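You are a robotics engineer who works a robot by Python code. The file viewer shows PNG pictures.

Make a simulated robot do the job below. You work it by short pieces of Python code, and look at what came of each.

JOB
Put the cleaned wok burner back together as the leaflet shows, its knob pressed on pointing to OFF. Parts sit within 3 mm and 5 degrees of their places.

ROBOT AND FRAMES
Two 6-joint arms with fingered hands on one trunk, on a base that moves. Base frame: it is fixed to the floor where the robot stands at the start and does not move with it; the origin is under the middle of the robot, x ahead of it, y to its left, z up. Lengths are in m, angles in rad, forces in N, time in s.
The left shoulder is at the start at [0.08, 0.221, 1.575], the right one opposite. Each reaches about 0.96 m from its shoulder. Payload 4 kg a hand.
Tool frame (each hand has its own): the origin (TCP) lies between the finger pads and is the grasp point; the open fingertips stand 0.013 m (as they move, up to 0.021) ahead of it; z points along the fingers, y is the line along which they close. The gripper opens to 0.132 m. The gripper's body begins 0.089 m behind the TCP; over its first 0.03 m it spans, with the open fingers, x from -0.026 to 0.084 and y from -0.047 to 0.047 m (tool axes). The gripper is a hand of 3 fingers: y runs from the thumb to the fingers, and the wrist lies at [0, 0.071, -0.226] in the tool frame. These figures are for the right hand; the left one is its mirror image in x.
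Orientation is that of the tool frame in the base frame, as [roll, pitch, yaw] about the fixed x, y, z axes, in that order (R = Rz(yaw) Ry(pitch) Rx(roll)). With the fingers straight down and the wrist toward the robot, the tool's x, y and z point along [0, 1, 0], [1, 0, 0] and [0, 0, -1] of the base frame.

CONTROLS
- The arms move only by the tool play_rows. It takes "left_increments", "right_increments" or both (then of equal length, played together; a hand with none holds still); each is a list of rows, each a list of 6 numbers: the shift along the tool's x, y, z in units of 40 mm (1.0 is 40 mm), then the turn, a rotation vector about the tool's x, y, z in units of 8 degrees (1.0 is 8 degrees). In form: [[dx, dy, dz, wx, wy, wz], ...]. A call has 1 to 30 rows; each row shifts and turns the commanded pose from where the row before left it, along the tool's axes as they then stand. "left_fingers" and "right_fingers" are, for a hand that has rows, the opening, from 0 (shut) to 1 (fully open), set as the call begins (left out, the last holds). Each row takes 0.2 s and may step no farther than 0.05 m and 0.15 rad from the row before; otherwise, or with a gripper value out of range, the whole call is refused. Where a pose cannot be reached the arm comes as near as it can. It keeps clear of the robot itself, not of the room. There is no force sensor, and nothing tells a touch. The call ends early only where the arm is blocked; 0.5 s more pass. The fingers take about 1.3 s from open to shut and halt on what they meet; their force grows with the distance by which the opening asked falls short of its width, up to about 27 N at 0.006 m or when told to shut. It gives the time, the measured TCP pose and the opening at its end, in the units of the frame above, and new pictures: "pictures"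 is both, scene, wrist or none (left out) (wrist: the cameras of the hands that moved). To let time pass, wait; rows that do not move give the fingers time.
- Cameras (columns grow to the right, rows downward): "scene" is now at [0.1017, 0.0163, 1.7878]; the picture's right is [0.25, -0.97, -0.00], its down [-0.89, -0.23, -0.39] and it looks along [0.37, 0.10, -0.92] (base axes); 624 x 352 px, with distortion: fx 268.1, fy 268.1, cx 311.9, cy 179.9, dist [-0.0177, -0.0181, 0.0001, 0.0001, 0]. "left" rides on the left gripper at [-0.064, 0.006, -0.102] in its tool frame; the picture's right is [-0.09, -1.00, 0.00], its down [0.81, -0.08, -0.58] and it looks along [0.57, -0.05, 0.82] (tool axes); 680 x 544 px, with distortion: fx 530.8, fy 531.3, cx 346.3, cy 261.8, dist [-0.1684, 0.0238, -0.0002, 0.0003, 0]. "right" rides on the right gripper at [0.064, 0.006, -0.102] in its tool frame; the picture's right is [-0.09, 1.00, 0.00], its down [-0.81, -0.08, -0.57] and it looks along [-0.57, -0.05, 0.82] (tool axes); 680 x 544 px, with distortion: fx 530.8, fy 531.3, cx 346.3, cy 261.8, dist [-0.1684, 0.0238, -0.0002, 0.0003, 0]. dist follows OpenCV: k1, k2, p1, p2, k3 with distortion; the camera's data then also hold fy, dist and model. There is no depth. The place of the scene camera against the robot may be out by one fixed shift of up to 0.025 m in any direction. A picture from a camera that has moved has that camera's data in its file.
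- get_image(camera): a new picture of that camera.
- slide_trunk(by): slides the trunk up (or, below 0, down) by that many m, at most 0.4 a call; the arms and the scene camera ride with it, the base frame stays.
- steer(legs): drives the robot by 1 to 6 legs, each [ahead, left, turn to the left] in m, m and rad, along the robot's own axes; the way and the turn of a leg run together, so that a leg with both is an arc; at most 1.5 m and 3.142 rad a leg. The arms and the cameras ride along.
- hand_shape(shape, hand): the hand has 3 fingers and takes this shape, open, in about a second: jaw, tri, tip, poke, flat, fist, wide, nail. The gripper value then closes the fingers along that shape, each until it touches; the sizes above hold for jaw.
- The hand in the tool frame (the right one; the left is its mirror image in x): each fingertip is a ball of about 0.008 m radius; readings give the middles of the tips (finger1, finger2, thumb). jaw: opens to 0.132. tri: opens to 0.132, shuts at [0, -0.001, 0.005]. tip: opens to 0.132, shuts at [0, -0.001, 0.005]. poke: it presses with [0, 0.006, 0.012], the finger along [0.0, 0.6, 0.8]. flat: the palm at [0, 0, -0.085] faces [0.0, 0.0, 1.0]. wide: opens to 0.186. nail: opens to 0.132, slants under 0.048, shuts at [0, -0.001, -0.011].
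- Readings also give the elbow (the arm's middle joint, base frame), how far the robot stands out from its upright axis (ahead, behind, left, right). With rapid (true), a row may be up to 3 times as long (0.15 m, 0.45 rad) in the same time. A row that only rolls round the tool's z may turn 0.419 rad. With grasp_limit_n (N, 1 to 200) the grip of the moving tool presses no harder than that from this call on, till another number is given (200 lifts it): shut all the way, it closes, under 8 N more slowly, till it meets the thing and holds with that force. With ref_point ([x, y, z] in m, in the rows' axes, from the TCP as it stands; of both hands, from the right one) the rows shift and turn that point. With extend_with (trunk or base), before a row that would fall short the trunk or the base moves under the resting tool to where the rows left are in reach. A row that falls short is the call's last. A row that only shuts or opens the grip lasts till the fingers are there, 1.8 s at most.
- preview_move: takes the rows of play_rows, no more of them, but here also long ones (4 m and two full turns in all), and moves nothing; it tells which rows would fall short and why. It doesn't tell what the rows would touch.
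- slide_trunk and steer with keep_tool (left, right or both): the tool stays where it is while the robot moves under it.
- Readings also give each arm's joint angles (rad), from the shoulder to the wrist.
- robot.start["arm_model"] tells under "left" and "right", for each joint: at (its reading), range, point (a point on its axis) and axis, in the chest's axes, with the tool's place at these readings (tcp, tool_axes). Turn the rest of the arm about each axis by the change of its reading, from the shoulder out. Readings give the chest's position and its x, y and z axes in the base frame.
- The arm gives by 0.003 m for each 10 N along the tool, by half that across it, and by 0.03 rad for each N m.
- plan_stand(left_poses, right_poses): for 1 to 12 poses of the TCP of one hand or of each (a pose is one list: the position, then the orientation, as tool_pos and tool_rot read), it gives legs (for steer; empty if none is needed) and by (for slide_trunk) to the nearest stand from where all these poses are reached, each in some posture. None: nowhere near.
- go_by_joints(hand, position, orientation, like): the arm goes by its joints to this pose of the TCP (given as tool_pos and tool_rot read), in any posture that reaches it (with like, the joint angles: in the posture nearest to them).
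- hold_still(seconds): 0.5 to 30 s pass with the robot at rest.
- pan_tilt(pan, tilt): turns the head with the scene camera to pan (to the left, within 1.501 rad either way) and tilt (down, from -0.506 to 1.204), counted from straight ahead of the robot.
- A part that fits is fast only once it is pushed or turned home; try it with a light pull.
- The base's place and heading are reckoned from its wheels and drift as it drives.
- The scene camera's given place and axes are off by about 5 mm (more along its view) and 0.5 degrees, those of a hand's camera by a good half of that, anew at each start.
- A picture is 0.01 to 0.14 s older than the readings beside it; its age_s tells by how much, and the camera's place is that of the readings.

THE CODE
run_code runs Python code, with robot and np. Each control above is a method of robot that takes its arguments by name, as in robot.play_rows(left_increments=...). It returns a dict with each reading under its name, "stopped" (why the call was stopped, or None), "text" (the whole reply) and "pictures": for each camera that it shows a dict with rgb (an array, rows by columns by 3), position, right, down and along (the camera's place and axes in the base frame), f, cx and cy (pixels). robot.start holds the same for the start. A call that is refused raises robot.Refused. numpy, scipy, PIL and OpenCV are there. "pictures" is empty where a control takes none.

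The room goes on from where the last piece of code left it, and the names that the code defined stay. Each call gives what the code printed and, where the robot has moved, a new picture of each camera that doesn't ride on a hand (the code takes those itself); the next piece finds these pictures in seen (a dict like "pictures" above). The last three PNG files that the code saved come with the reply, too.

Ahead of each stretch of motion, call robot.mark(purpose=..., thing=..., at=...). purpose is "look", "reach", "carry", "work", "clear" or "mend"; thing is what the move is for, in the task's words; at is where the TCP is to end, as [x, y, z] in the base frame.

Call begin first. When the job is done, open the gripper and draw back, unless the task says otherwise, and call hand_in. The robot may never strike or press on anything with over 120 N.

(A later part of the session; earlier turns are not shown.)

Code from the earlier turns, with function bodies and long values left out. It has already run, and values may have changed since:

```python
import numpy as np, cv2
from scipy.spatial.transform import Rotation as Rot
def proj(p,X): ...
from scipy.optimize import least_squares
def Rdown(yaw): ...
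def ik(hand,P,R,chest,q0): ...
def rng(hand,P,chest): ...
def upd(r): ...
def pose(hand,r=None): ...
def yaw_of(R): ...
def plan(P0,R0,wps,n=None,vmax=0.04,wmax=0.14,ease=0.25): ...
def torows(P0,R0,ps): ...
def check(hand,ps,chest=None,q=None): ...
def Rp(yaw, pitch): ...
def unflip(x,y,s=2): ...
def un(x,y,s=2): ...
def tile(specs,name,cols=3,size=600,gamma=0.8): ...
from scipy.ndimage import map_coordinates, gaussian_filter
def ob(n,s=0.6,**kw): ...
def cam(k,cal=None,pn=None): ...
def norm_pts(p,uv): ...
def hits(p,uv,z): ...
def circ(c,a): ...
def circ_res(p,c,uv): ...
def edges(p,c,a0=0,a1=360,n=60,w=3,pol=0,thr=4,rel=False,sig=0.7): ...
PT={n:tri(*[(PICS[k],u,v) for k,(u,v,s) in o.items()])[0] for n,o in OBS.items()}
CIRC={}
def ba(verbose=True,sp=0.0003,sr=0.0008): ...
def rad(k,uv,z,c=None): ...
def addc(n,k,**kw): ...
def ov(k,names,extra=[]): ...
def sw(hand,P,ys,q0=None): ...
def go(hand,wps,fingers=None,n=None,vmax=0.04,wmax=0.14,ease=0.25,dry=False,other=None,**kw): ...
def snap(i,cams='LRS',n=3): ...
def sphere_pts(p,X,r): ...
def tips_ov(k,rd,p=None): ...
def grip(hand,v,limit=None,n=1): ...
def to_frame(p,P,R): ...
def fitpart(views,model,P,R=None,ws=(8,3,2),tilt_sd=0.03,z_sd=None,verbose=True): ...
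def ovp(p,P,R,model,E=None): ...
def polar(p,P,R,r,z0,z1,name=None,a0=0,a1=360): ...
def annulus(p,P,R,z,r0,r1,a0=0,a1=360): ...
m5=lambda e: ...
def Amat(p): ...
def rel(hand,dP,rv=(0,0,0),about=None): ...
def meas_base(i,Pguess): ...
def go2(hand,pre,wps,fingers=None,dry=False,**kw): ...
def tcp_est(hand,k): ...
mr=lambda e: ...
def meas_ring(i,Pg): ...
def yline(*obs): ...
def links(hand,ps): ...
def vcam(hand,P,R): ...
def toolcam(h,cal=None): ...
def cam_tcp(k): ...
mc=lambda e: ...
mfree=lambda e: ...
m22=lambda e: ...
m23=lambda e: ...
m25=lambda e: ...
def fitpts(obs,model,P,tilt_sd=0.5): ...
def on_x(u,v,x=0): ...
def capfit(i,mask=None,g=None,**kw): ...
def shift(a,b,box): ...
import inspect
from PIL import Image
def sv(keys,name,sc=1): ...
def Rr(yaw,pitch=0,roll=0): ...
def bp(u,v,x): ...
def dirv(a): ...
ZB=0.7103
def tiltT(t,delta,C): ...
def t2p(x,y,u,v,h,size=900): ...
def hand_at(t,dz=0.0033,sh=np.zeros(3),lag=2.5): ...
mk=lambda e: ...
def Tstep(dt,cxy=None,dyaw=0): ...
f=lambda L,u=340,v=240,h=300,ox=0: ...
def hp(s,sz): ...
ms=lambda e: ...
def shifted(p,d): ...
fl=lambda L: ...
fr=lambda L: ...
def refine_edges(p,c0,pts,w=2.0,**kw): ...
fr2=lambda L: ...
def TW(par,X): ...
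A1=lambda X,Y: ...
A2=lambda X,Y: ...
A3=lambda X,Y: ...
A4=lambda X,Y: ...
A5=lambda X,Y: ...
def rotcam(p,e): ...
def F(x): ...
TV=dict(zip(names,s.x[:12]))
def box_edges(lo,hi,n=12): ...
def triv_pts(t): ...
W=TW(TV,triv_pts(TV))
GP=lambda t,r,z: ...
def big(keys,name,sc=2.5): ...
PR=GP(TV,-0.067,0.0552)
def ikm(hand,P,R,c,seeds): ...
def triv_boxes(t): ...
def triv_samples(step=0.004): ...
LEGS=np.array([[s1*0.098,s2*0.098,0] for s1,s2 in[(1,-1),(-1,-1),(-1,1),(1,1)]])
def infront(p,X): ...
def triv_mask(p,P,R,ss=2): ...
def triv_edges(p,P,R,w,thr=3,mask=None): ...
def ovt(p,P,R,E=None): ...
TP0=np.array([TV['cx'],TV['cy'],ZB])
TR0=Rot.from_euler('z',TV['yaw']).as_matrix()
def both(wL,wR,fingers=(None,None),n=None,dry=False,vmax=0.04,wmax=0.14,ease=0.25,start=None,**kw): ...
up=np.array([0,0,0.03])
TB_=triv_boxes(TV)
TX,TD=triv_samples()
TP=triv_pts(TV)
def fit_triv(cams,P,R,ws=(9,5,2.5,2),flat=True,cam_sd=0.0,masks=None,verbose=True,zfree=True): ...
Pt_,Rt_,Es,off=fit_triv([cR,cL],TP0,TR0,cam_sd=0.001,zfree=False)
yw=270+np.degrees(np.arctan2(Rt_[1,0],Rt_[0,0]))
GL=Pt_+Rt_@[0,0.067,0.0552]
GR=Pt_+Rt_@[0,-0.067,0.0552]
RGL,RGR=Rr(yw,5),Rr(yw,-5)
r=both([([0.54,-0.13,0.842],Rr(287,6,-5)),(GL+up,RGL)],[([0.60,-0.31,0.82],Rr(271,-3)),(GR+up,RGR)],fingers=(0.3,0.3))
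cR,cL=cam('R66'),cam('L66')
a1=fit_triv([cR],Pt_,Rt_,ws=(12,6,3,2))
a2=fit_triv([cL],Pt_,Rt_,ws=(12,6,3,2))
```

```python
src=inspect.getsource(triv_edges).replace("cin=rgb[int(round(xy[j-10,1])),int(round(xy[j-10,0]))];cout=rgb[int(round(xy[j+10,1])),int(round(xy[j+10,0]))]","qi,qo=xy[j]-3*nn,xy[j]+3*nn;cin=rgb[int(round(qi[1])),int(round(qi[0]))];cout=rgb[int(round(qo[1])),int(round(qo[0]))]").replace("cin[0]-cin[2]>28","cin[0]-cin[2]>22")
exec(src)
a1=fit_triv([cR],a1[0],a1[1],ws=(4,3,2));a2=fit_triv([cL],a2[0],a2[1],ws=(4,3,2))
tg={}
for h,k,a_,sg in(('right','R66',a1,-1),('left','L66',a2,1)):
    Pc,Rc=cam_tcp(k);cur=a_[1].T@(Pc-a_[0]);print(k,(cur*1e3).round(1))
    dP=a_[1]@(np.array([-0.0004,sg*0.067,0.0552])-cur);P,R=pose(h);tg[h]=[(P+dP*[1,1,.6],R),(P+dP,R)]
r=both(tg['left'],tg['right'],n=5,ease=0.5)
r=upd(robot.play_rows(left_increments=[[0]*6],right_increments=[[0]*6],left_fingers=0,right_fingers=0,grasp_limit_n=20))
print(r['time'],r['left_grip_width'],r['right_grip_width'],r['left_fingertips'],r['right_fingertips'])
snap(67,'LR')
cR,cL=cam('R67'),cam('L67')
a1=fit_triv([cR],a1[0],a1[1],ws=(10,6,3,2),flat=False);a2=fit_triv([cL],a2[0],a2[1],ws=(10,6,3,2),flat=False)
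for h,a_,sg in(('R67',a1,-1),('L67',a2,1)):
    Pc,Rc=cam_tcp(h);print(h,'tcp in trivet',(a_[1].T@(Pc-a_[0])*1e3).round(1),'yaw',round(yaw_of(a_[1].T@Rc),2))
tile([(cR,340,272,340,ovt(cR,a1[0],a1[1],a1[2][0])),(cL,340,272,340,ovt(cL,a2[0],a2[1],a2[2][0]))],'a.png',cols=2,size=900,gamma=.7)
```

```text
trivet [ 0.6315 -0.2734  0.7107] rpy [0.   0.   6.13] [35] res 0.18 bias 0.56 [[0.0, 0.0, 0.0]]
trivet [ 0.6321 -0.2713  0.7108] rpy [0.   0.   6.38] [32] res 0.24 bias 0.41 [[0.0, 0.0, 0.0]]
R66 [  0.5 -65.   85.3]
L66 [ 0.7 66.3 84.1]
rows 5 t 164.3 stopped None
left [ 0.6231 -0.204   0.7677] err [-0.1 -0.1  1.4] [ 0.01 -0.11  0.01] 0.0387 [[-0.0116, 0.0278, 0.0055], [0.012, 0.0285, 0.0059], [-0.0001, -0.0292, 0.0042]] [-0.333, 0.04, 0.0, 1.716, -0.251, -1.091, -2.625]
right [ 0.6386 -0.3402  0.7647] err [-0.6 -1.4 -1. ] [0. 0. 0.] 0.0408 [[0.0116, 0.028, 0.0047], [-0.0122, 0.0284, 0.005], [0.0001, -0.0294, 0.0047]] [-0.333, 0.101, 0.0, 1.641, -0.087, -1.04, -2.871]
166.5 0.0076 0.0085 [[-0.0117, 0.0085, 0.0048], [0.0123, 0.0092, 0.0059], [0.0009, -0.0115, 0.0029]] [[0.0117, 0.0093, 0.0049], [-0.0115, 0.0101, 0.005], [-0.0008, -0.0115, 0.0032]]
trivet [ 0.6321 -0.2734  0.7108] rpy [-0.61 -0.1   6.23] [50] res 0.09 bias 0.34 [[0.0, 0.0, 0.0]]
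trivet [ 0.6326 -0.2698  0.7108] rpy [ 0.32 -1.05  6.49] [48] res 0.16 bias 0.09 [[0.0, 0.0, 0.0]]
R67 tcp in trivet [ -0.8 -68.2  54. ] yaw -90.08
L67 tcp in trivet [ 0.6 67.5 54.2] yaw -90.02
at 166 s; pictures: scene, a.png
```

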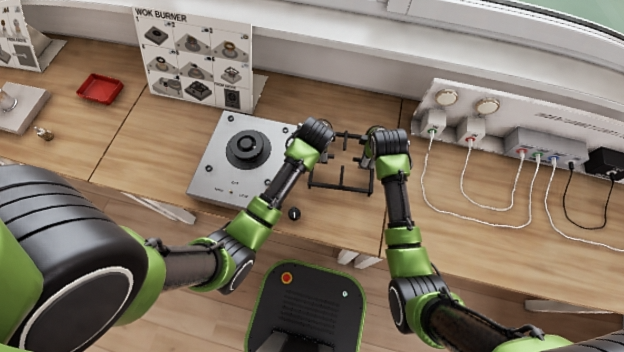

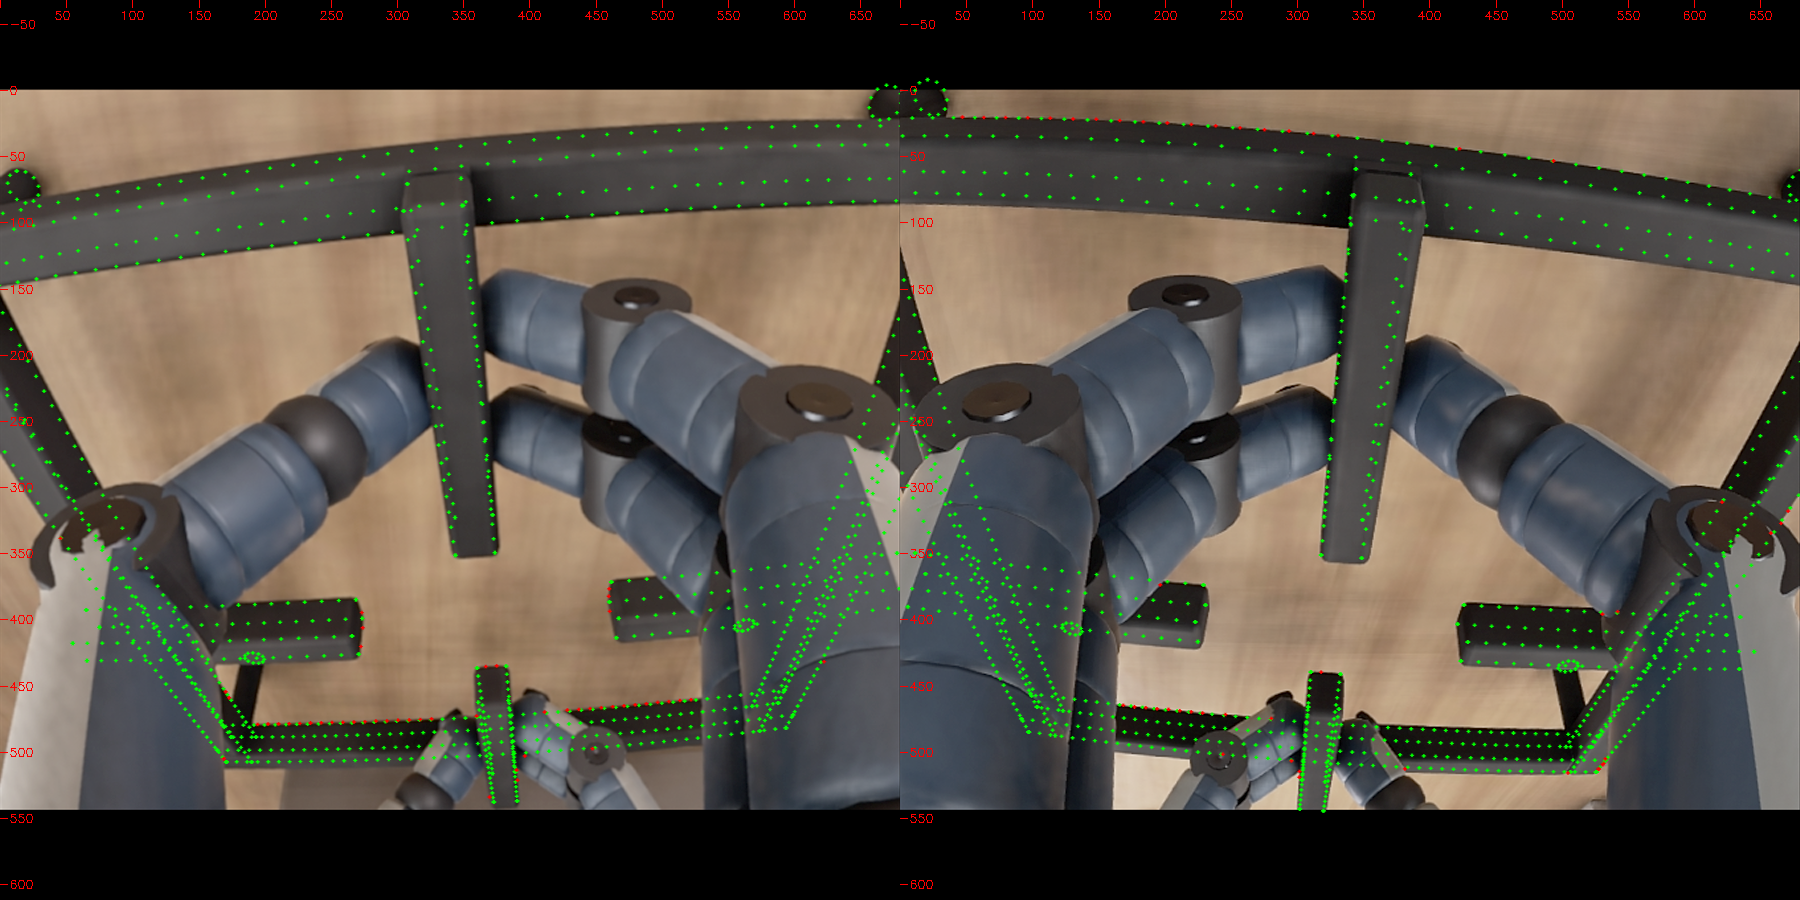

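```python
m,ss=triv_mask(cR,a1[0],a1[1])
Image.fromarray(np.hstack([cv2.resize(cR['rgb'],None,fx=1,fy=1),np.dstack([cv2.resize(m,None,fx=.5,fy=.5)]*3)])).save('a.png')
for uv in [(150,118),(150,124),(150,130),(500,85),(500,100),(330,200),(322,200)]: print(uv,cR['rgb'][uv[1],uv[0]])
print(len(TX),TD[:3])
```

```text
(150, 118) [54 51 51]
(150, 124) [33 30 28]
(150, 130) [147 112  85]
(500, 85) [41 38 37]
(500, 100) [127  96  67]
(330, 200) [41 39 38]
(322, 200) [40 37 36]
1296 [[1. 0. 0.]
 [1. 0. 0.]
 [1. 0. 0.]]
at 166 s; pictures: a.png
```

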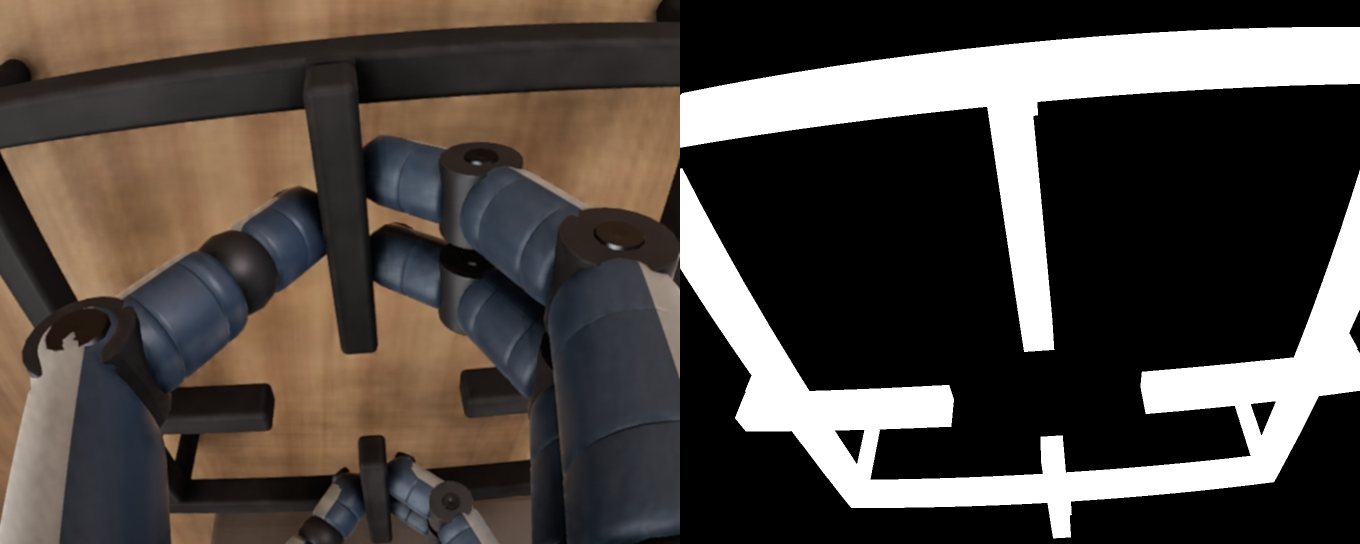

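```python
for w in (10,6,3,2):
    E=triv_edges(cR,a1[0],a1[1],w);print(w,len(E))
E=triv_edges(cR,a1[0],a1[1],10)
X=a1[0]+TX[[e[0] for e in E]]@a1[1].T
res=((proj(cR,X)-np.array([e[1] for e in E]))*np.array([e[2] for e in E])).sum(1);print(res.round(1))
tile([(cR,340,272,340,[(np.array([e[1] for e in E]),(255,0,0))])],'a.png',cols=1,size=900,gamma=.7)
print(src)
```

```text
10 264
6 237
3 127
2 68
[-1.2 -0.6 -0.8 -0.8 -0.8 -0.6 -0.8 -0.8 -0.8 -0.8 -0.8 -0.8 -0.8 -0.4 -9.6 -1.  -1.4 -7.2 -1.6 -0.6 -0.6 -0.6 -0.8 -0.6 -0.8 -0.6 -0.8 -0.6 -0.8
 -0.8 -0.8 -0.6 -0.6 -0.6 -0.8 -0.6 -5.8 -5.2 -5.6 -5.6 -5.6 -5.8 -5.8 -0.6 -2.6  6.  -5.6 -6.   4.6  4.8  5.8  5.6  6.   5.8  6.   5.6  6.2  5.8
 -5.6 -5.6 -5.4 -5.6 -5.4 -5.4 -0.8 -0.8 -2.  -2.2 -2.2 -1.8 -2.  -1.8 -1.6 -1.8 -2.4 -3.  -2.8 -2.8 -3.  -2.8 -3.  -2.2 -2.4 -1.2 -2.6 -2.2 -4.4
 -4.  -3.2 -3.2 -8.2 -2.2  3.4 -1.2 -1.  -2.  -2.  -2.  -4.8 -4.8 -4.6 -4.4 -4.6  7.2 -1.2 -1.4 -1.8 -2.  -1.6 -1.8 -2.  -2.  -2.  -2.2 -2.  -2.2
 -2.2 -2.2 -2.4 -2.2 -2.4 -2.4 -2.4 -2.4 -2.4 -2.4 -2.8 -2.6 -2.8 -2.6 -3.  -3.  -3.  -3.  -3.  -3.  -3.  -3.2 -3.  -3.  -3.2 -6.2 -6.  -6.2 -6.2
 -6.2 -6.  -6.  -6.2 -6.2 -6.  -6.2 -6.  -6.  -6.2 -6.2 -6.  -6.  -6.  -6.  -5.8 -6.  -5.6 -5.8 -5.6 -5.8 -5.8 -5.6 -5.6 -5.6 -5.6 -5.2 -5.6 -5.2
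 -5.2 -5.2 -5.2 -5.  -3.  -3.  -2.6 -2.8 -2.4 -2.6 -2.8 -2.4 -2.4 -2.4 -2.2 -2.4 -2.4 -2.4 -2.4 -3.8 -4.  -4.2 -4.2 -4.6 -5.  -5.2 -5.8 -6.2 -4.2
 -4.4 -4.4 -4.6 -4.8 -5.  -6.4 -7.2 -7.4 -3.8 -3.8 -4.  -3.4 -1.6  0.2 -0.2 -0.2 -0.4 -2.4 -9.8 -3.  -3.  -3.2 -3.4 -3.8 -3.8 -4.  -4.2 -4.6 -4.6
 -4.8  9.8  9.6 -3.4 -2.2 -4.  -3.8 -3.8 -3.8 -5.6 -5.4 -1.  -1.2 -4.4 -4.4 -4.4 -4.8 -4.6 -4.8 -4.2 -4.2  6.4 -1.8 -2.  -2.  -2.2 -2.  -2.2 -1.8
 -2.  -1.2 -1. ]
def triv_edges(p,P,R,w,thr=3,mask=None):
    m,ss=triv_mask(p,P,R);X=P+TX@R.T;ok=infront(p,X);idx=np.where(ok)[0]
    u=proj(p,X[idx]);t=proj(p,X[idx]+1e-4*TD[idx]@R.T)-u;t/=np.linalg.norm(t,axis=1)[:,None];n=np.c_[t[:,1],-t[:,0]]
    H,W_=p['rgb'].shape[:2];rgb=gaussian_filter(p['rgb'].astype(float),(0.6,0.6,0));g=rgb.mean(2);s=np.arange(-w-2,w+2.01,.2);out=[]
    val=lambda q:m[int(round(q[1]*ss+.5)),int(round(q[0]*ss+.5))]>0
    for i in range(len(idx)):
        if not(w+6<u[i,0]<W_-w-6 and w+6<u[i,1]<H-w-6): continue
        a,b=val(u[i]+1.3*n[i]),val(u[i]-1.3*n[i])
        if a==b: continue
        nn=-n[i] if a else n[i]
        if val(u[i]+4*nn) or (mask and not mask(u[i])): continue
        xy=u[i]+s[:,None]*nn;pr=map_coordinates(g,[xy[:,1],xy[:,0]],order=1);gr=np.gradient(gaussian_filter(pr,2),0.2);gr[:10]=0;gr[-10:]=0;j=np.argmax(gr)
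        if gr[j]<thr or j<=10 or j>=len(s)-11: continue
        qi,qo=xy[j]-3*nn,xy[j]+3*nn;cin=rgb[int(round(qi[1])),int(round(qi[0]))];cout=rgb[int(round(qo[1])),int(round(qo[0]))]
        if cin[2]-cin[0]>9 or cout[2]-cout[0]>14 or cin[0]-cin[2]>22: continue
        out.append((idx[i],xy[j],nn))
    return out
at 166 s; pictures: a.png
```

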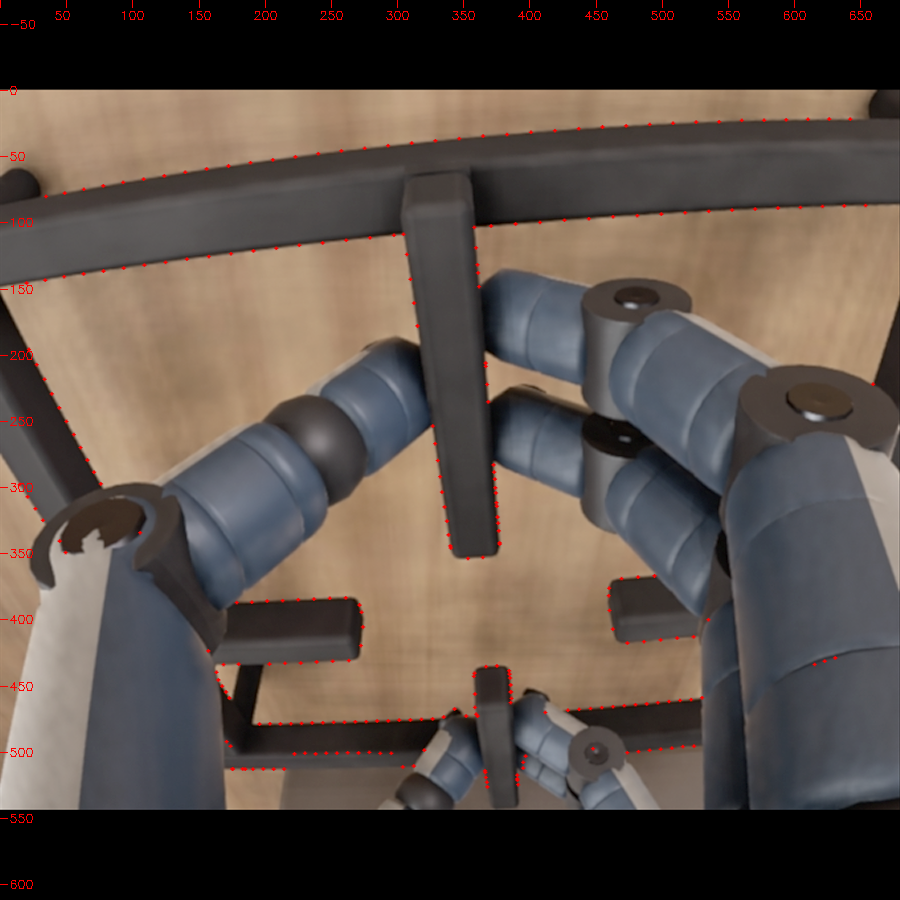

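```python
def triv_index(step=0.004):
    I=[]
    for b,(lo,hi,Z) in enumerate(TB_):
        for ax in range(3):
            if hi[ax]-lo[ax]<0.0075: continue
            o=[i for i in range(3) if i!=ax]
            for u in(0,1):
                for v in(0,1):
                    m=max(2,int((hi[ax]-lo[ax])/step));mg=0.003/(hi[ax]-lo[ax])
                    for fr_ in np.linspace(mg,1-mg,m):
                        f_=np.zeros(3);f_[ax]=fr_;f_[o[0]]=u;f_[o[1]]=v;I.append((b,ax,*f_))
    return np.array(I)
TI=triv_index()
def samples(t):
    B=triv_boxes(t);b=TI[:,0].astype(int);lo=np.array([x[0] for x in B])[b];hi=np.array([x[1] for x in B])[b];Z=np.array([x[2] for x in B])[b]
    X=np.einsum('nij,nj->ni',Z,lo+(hi-lo)*TI[:,2:]);D=Z[np.arange(len(b)),:,TI[:,1].astype(int)];return X,D
TV.update(w=0.0115,hf=0.0115,wa=0.009,ha=0.0115,zf=0.0428,za=0.0598,ri=0.0302,ro=0.104)
keys=['R65','L65','R66','L66','R67','L67'];cams=[cam(k) for k in keys];poses=np.tile(np.r_[0.632,-0.2715,ZB,0,0,np.radians(6.25)],(6,1))
dn=['w','hf','wa','ha','zf','za','ri','ro','a']
for w in (12,7,4,2.5,2):
    TB_=triv_boxes(TV);TX,TD=samples(TV)
    Es=[triv_edges(p,x[:3],Rot.from_euler('xyz',x[3:]).as_matrix(),w) for p,x in zip(cams,poses)]
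    EE=[(np.array([e[0] for e in E]),np.array([e[1] for e in E]),np.array([e[2] for e in E])) for E in Es]
    def f(x):
        t=dict(TV);t.update(zip(dn,x[:9]));X,_=samples(t);o=[]
        for p,y,(i,uv,nn) in zip(cams,x[9:].reshape(-1,6),EE):
            o.append(((proj(p,y[:3]+X[i]@Rot.from_euler('xyz',y[3:]).as_matrix().T)-uv)*nn).sum(1));o.append(y[3:5]/0.005)
        o.append([(x[8]-0.098)/2e-5,(x[4]-0.0428)/2e-5]);return np.concatenate(o)
    s=least_squares(f,np.r_[[TV[k] for k in dn],poses.ravel()],x_scale=1e-3,loss='soft_l1',f_scale=0.5)
    TV.update(zip(dn,s.x[:9]));poses=s.x[9:].reshape(-1,6)
print({k:round(TV[k]*1e3,2) for k in dn},[len(E) for E in Es],np.median(np.abs(s.fun)).round(2))
for k,y in zip(keys,poses): print(k,y[:3].round(4),np.degrees(y[3:]).round(2))
TB_=triv_boxes(TV);TX,TD=samples(TV);TP=triv_pts(TV)
HG={}
for k,y in zip(keys[4:],poses[4:]):
    Pc,Rc=cam_tcp(k);Ry=Rot.from_euler('xyz',y[3:]).as_matrix();HG[k[0]]=(Ry.T@(Pc-y[:3]),Ry.T@Rc);print(k,'tcp in trivet',(HG[k[0]][0]*1e3).round(1))
tile([(cams[4],340,272,340,ovt(cams[4],poses[4][:3],Rot.from_euler('xyz',poses[4][3:]).as_matrix(),Es[4])),(cams[1],450,440,200,ovt(cams[1],poses[1][:3],Rot.from_euler('xyz',poses[1][3:]).as_matrix(),Es[1]))],'a.png',cols=2,size=900,gamma=.7)
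```

```text
{'w': np.float64(11.14), 'hf': np.float64(12.52), 'wa': np.float64(9.79), 'ha': np.float64(11.46), 'zf': np.float64(42.8), 'za': np.float64(59.51), 'ri': np.float64(30.36), 'ro': np.float64(104.49), 'a': np.float64(98.0)} [138, 309, 337, 357, 258, 251] 0.2
R65 [ 0.6323 -0.2713  0.7116] [ 0.15 -0.17  6.23]
L65 [ 0.6326 -0.271   0.713 ] [-0.01 -0.03  6.24]
R66 [ 0.6315 -0.2732  0.7112] [-0.01 -0.03  6.17]
L66 [ 0.632  -0.2719  0.7113] [-0.05 -0.01  6.27]
R67 [ 0.6321 -0.2734  0.712 ] [-0.11 -0.25  6.03]
L67 [ 0.6324 -0.2711  0.7112] [ 0.07 -0.17  6.24]
R67 tcp in trivet [ -0.5 -67.7  53.5]
L67 tcp in trivet [-0.1 68.4 54.1]
at 166 s; pictures: a.png
```

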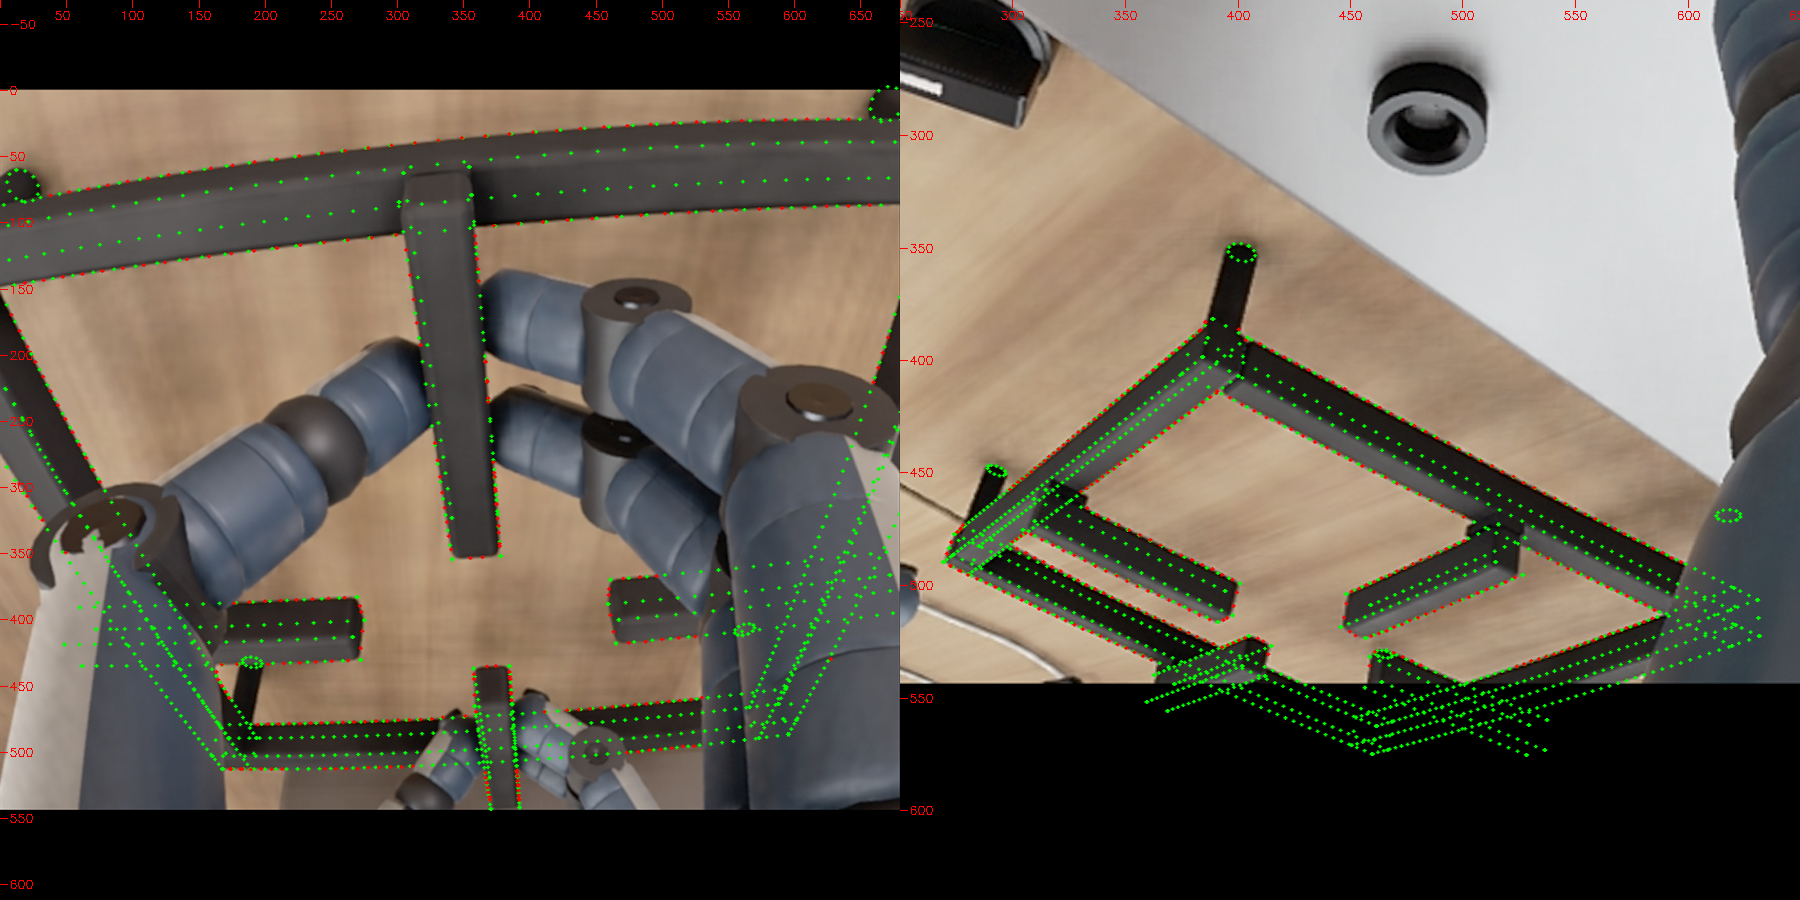

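```python
def rigid(dP,rv=(0,0,0),about=None):
    return rel('left',dP,rv,about),rel('right',dP,rv,about)
robot.mark(purpose='carry',thing='pan support',at=[0.5836,-0.028,0.821])
l_,r_=rigid([0,0,0.022])
r=both([l_],[r_],n=6,ease=0.6)
def triv_state(i,ws=(10,6,3,2)):
    out={}
    for c in 'RL':
        k=c+str(i);Pc,Rc=cam_tcp(k);R0=Rc@HG[c][1].T;P0=Pc-R0@HG[c][0]
        a_=fit_triv([cam(k)],P0,R0,ws=ws,flat=False);out[c]=a_
        print('  ',k,'tcp in trivet',(a_[1].T@(Pc-a_[0])*1e3).round(1),'rot change',np.degrees(Rot.from_matrix(R0.T@a_[1]).as_rotvec()).round(2))
    return out
snap(68,'LR',n=2)
o=triv_state(68)
tile([(cam('R68'),340,272,340,ovt(cam('R68'),*o['R'][:2])),(cam('L68'),340,272,340,ovt(cam('L68'),*o['L'][:2]))],'a.png',cols=2,size=900,gamma=.7)
```

```text
rows 6 t 168.2 stopped None
left [ 0.6237 -0.2041  0.7883] err [ 0.2 -0.7  0.1] [ 0. -0.  0.] 0.007 [[-0.0124, 0.0094, 0.0053], [0.0123, 0.0101, 0.0046], [0.0009, -0.0115, 0.0029]] [-0.333, 0.045, 0.0, 1.775, -0.243, -1.154, -2.642]
right [ 0.64   -0.3395  0.7876] err [0.1 0.4 0.4] [0. 0. 0.] 0.0084 [[0.0117, 0.0093, 0.0049], [-0.0119, 0.0109, 0.005], [-0.0008, -0.0115, 0.0032]] [-0.335, 0.106, 0.0, 1.702, -0.084, -1.105, -2.876]
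trivet [ 0.6341 -0.2716  0.7348] rpy [-0.14 -2.84  6.5 ] [234] res 0.16 bias -0.01 [[0.0, 0.0, 0.0]]
   R68 tcp in trivet [ -0.2 -67.7  53.8] rot change [-0.03 -2.75  0.31]
trivet [ 0.6345 -0.2711  0.7329] rpy [ 0.   -2.78  6.43] [248] res 0.18 bias 0.05 [[0.0, 0.0, 0.0]]
   L68 tcp in trivet [ 0.3 68.4 54.6] rot change [-0.1  -2.71  0.27]
at 168 s; pictures: scene, a.png
```

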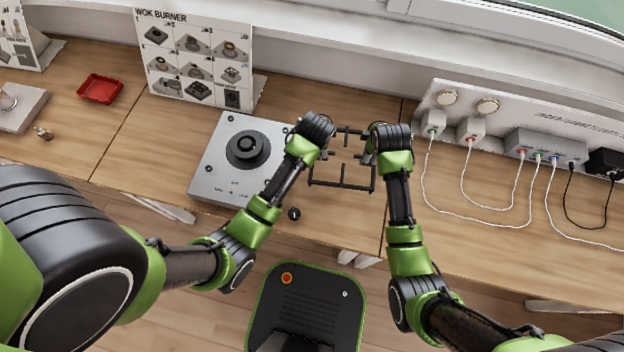

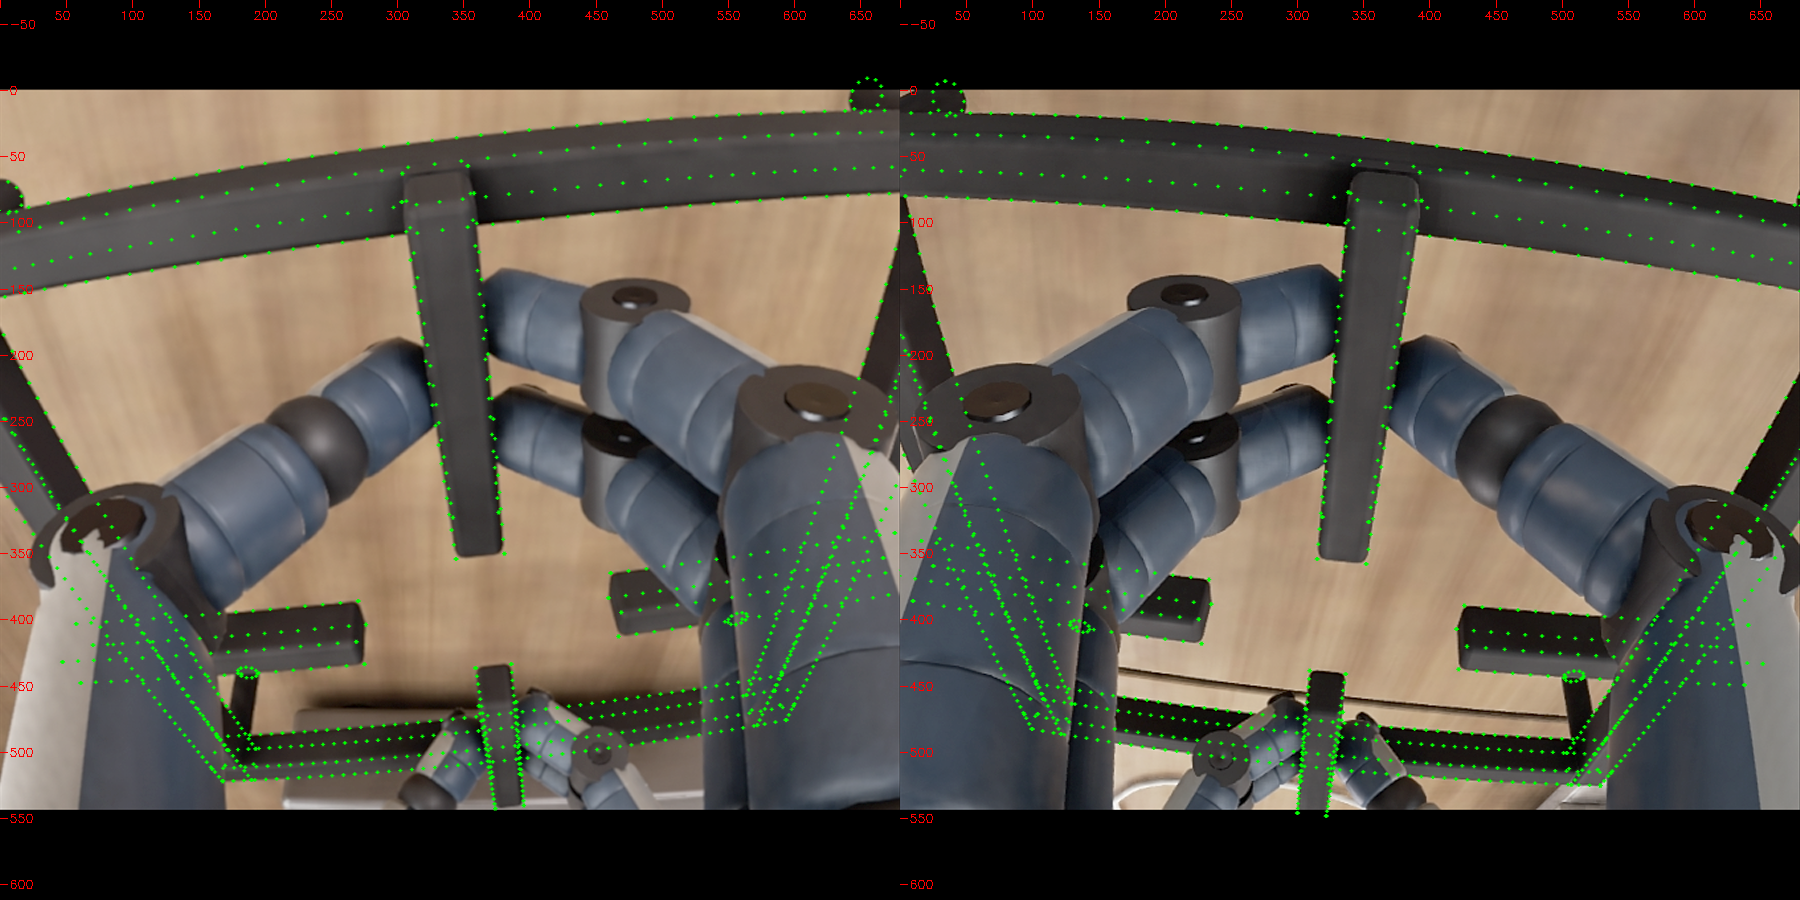

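```python
for c in 'RL':
    Pc,Rc=cam_tcp(c+'68');HG[c]=(o[c][1].T@(Pc-o[c][0]),o[c][1].T@Rc)
PLm,PRm=pose('left')[0],pose('right')[0];mid=(PLm+PRm)/2
Rnow=Rot.from_matrix([o['R'][1],o['L'][1]]).mean().as_matrix()
rv=np.degrees(Rot.from_matrix(Rot.from_euler('z',0.25,degrees=True).as_matrix()@Rnow.T).as_rotvec());print(rv)
dP=np.array([0.5836-mid[0],0,0.066])
l1,r1=rigid(dP*[0.25,1,0.5],rv*0.35,mid);l2,r2=rigid(dP,rv,mid)
both([l1,l2],[r1,r2],dry=True,vmax=0.02)
r=both([l1,l2],[r1,r2],vmax=0.018,ease=0.4)
mid=(pose('left')[0]+pose('right')[0])/2
robot.mark(purpose='carry',thing='pan support',at=[0.5836,-0.028,0.821])
r=upd(robot.steer(legs=[[0,float(0.0398-mid[1]),0]]))
print(r['time'],r['stopped'],r['robot x, y, heading'],r['right_tool_pos'],r['left_tool_pos'],r['right_grip_width'],r['left_grip_width'])
snap(69,'LRS')
o=triv_state(69)
SOC=np.array([PT[k] for k in('sBR','sFR','sFL','sBL')]);MSO={'o':(0,0.010),'i':(0,0.007)}
def ovs(p,dx=np.zeros(3)): return sum([ovp(p,s_+dx,np.eye(3),MSO) for s_ in SOC if infront(p,s_[None])[0]],[])
tile([(cam('R69'),340,272,340,ovt(cam('R69'),*o['R'][:2])+ovs(cam('R69'))),(cam('L69'),340,272,340,ovt(cam('L69'),*o['L'][:2])+ovs(cam('L69')))],'a.png',cols=2,size=900,gamma=.7)
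```

```text
[-0.09668413  2.80821585 -6.20880698]
left 0 [ 0.622 -0.204  0.799] -84 [-0.34  0.06  0.    1.79 -0.23 -1.18 -2.66] 0.0
left 3 [ 0.592 -0.204  0.848] -89 [-0.34  0.04  0.    1.96 -0.16 -1.36 -2.77] 0.0
left 4 [ 0.583 -0.204  0.854] -90 [-0.34  0.02  0.    2.   -0.15 -1.39 -2.79] 0.0
right 0 [ 0.636 -0.34   0.8  ] -84 [-0.33  0.11  0.    1.73 -0.09 -1.14 -2.87] 0.0
right 3 [ 0.596 -0.34   0.848] -89 [-0.37  0.06  0.    1.93 -0.15 -1.35 -2.77] 0.0
right 4 [ 0.584 -0.34   0.853] -90 [-0.38  0.04  0.    1.98 -0.16 -1.38 -2.75] 0.0
5 every row is in reach
left fingertips at the last pose, as now bent (base frame): [[0.572, -0.191, 0.849], [0.572, -0.215, 0.851], [0.594, -0.203, 0.851]]
right fingertips at the last pose, as now bent (base frame): [[0.573, -0.352, 0.848], [0.572, -0.328, 0.85], [0.595, -0.34, 0.85]]
rows 6 t 169.8 stopped None
left [ 0.5818 -0.2024  0.8553] err [-1.   1.2  0.9] [-0.07 -0.    0.07] 0.007 [[-0.0123, 0.0092, 0.0047], [0.0123, 0.0101, 0.0046], [0.0009, -0.0115, 0.0029]] [-0.337, 0.016, 0.0, 2.018, -0.147, -1.389, -2.787]
right [ 0.5832 -0.3399  0.8543] err [-1.2  0.1  0.8] [-0.11 -0.12 -0.02] 0.0078 [[0.0117, 0.0093, 0.0049], [-0.0119, 0.0102, 0.0047], [-0.0008, -0.0115, 0.0032]] [-0.394, 0.04, 0.0, 1.986, -0.171, -1.388, -2.744]
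172.1 None [0.096, 0.03, -0.005] [0.5843, -0.0331, 0.8536] [0.5842, 0.1043, 0.8545] 0.0084 0.0065
trivet [0.5843 0.0336 0.7993] rpy [0.04 0.09 0.05] [210] res 0.17 bias -0.01 [[0.0, 0.0, 0.0]]
   R69 tcp in trivet [ -0.5 -67.7  54. ] rot change [ 0.1   0.19 -0.17]
trivet [0.5869 0.0351 0.7997] rpy [0.   0.06 0.18] [224] res 0.16 bias 0.04 [[0.0, 0.0, 0.0]]
   L69 tcp in trivet [ 0.2 68.5 55. ] rot change [-0.    0.03 -0.17]
at 172 s; pictures: scene, a.png
```

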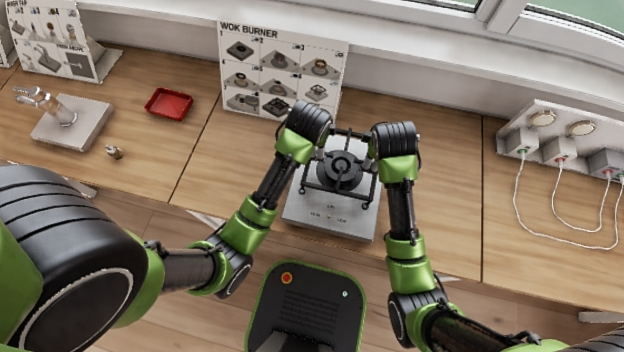

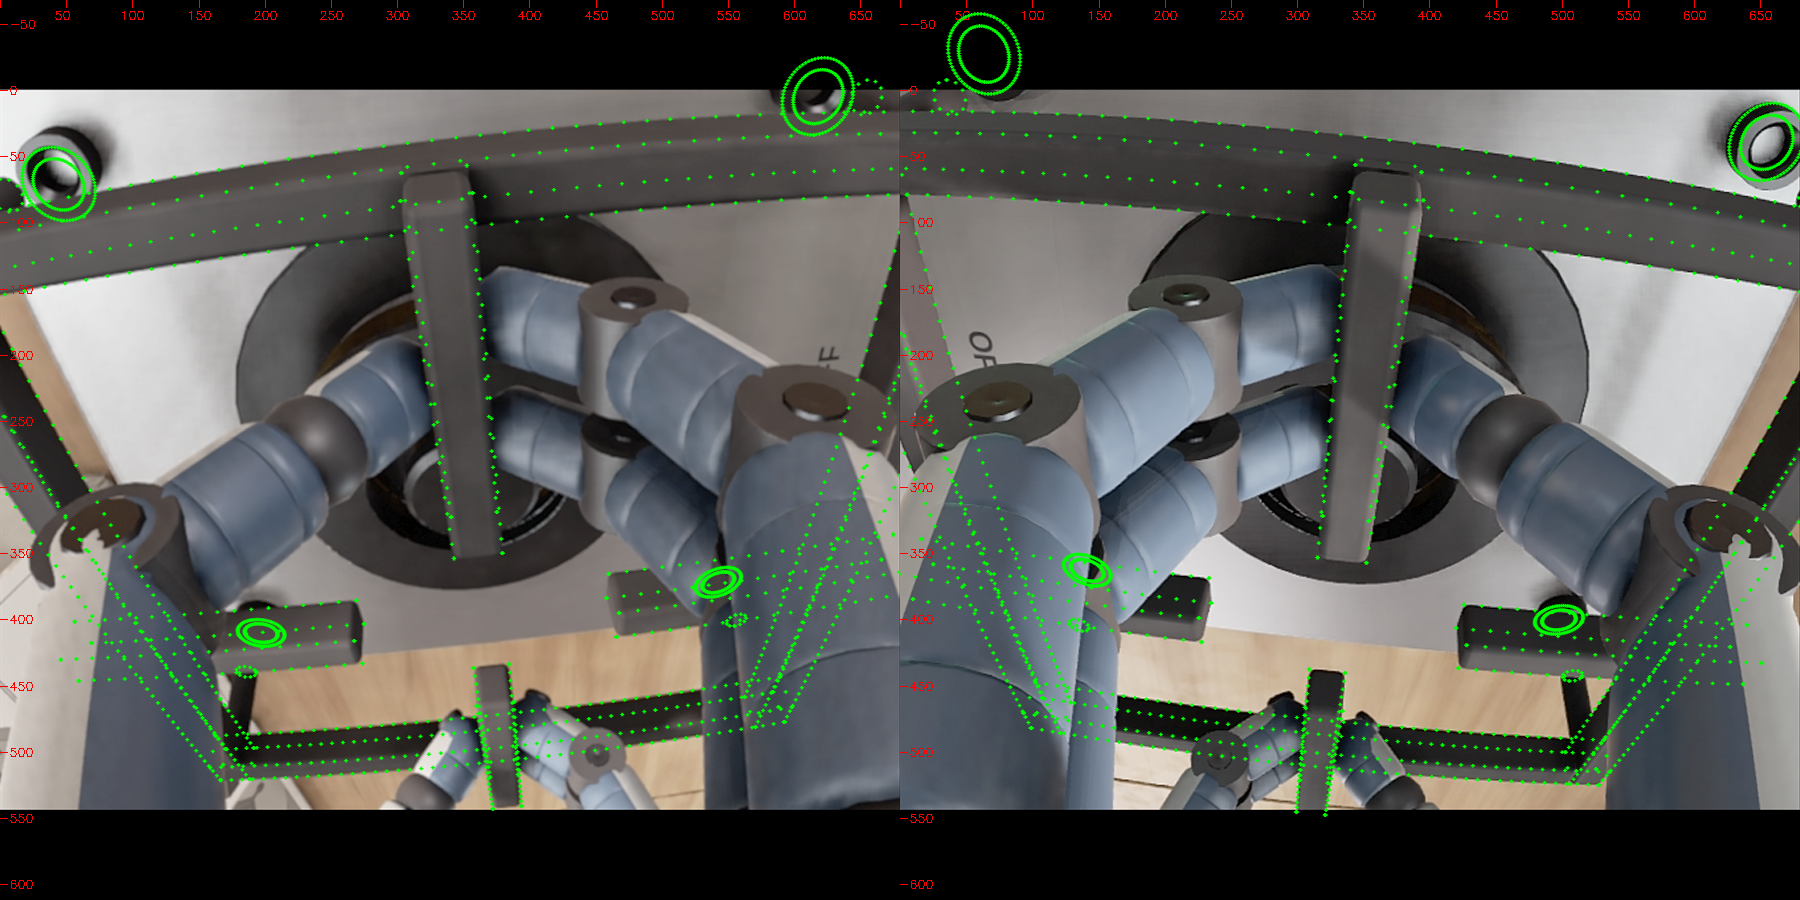

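```python
print({k:np.round(v,4) for k,v in CIRC.items()})
tile([('R69',45,65,50),('R69',618,20,50),('L69',640,50,50),('L65',484,290,50),('L69',70,20,50),('L69',498,395,40)],'a.png',cols=3,size=600,gamma=.7)
```

```text
{'disc': array([0.5834, 0.0399, 0.7691, 0.075 ]), 'brim': array([0.619 , 0.3721, 0.7189, 0.0479]), 'btopo': array([0.619 , 0.3721, 0.741 , 0.0169]), 'ringo': array([0.4691, 0.2968, 0.7279, 0.0499]), 'capo': array([ 0.8265, -0.011 ,  0.7171,  0.0533]), 't6': array([0.5872, 0.039 , 0.8315, 0.0169]), 'r6': array([0.5884, 0.0396, 0.8089, 0.0478]), 'capi': array([ 0.8252, -0.0127,  0.7208,  0.0307]), 'crown': array([0.5838, 0.0398, 0.8008, 0.017 ]), 'ring': array([0.5844, 0.0398, 0.7968, 0.0499])}
at 172 s; pictures: a.png
```

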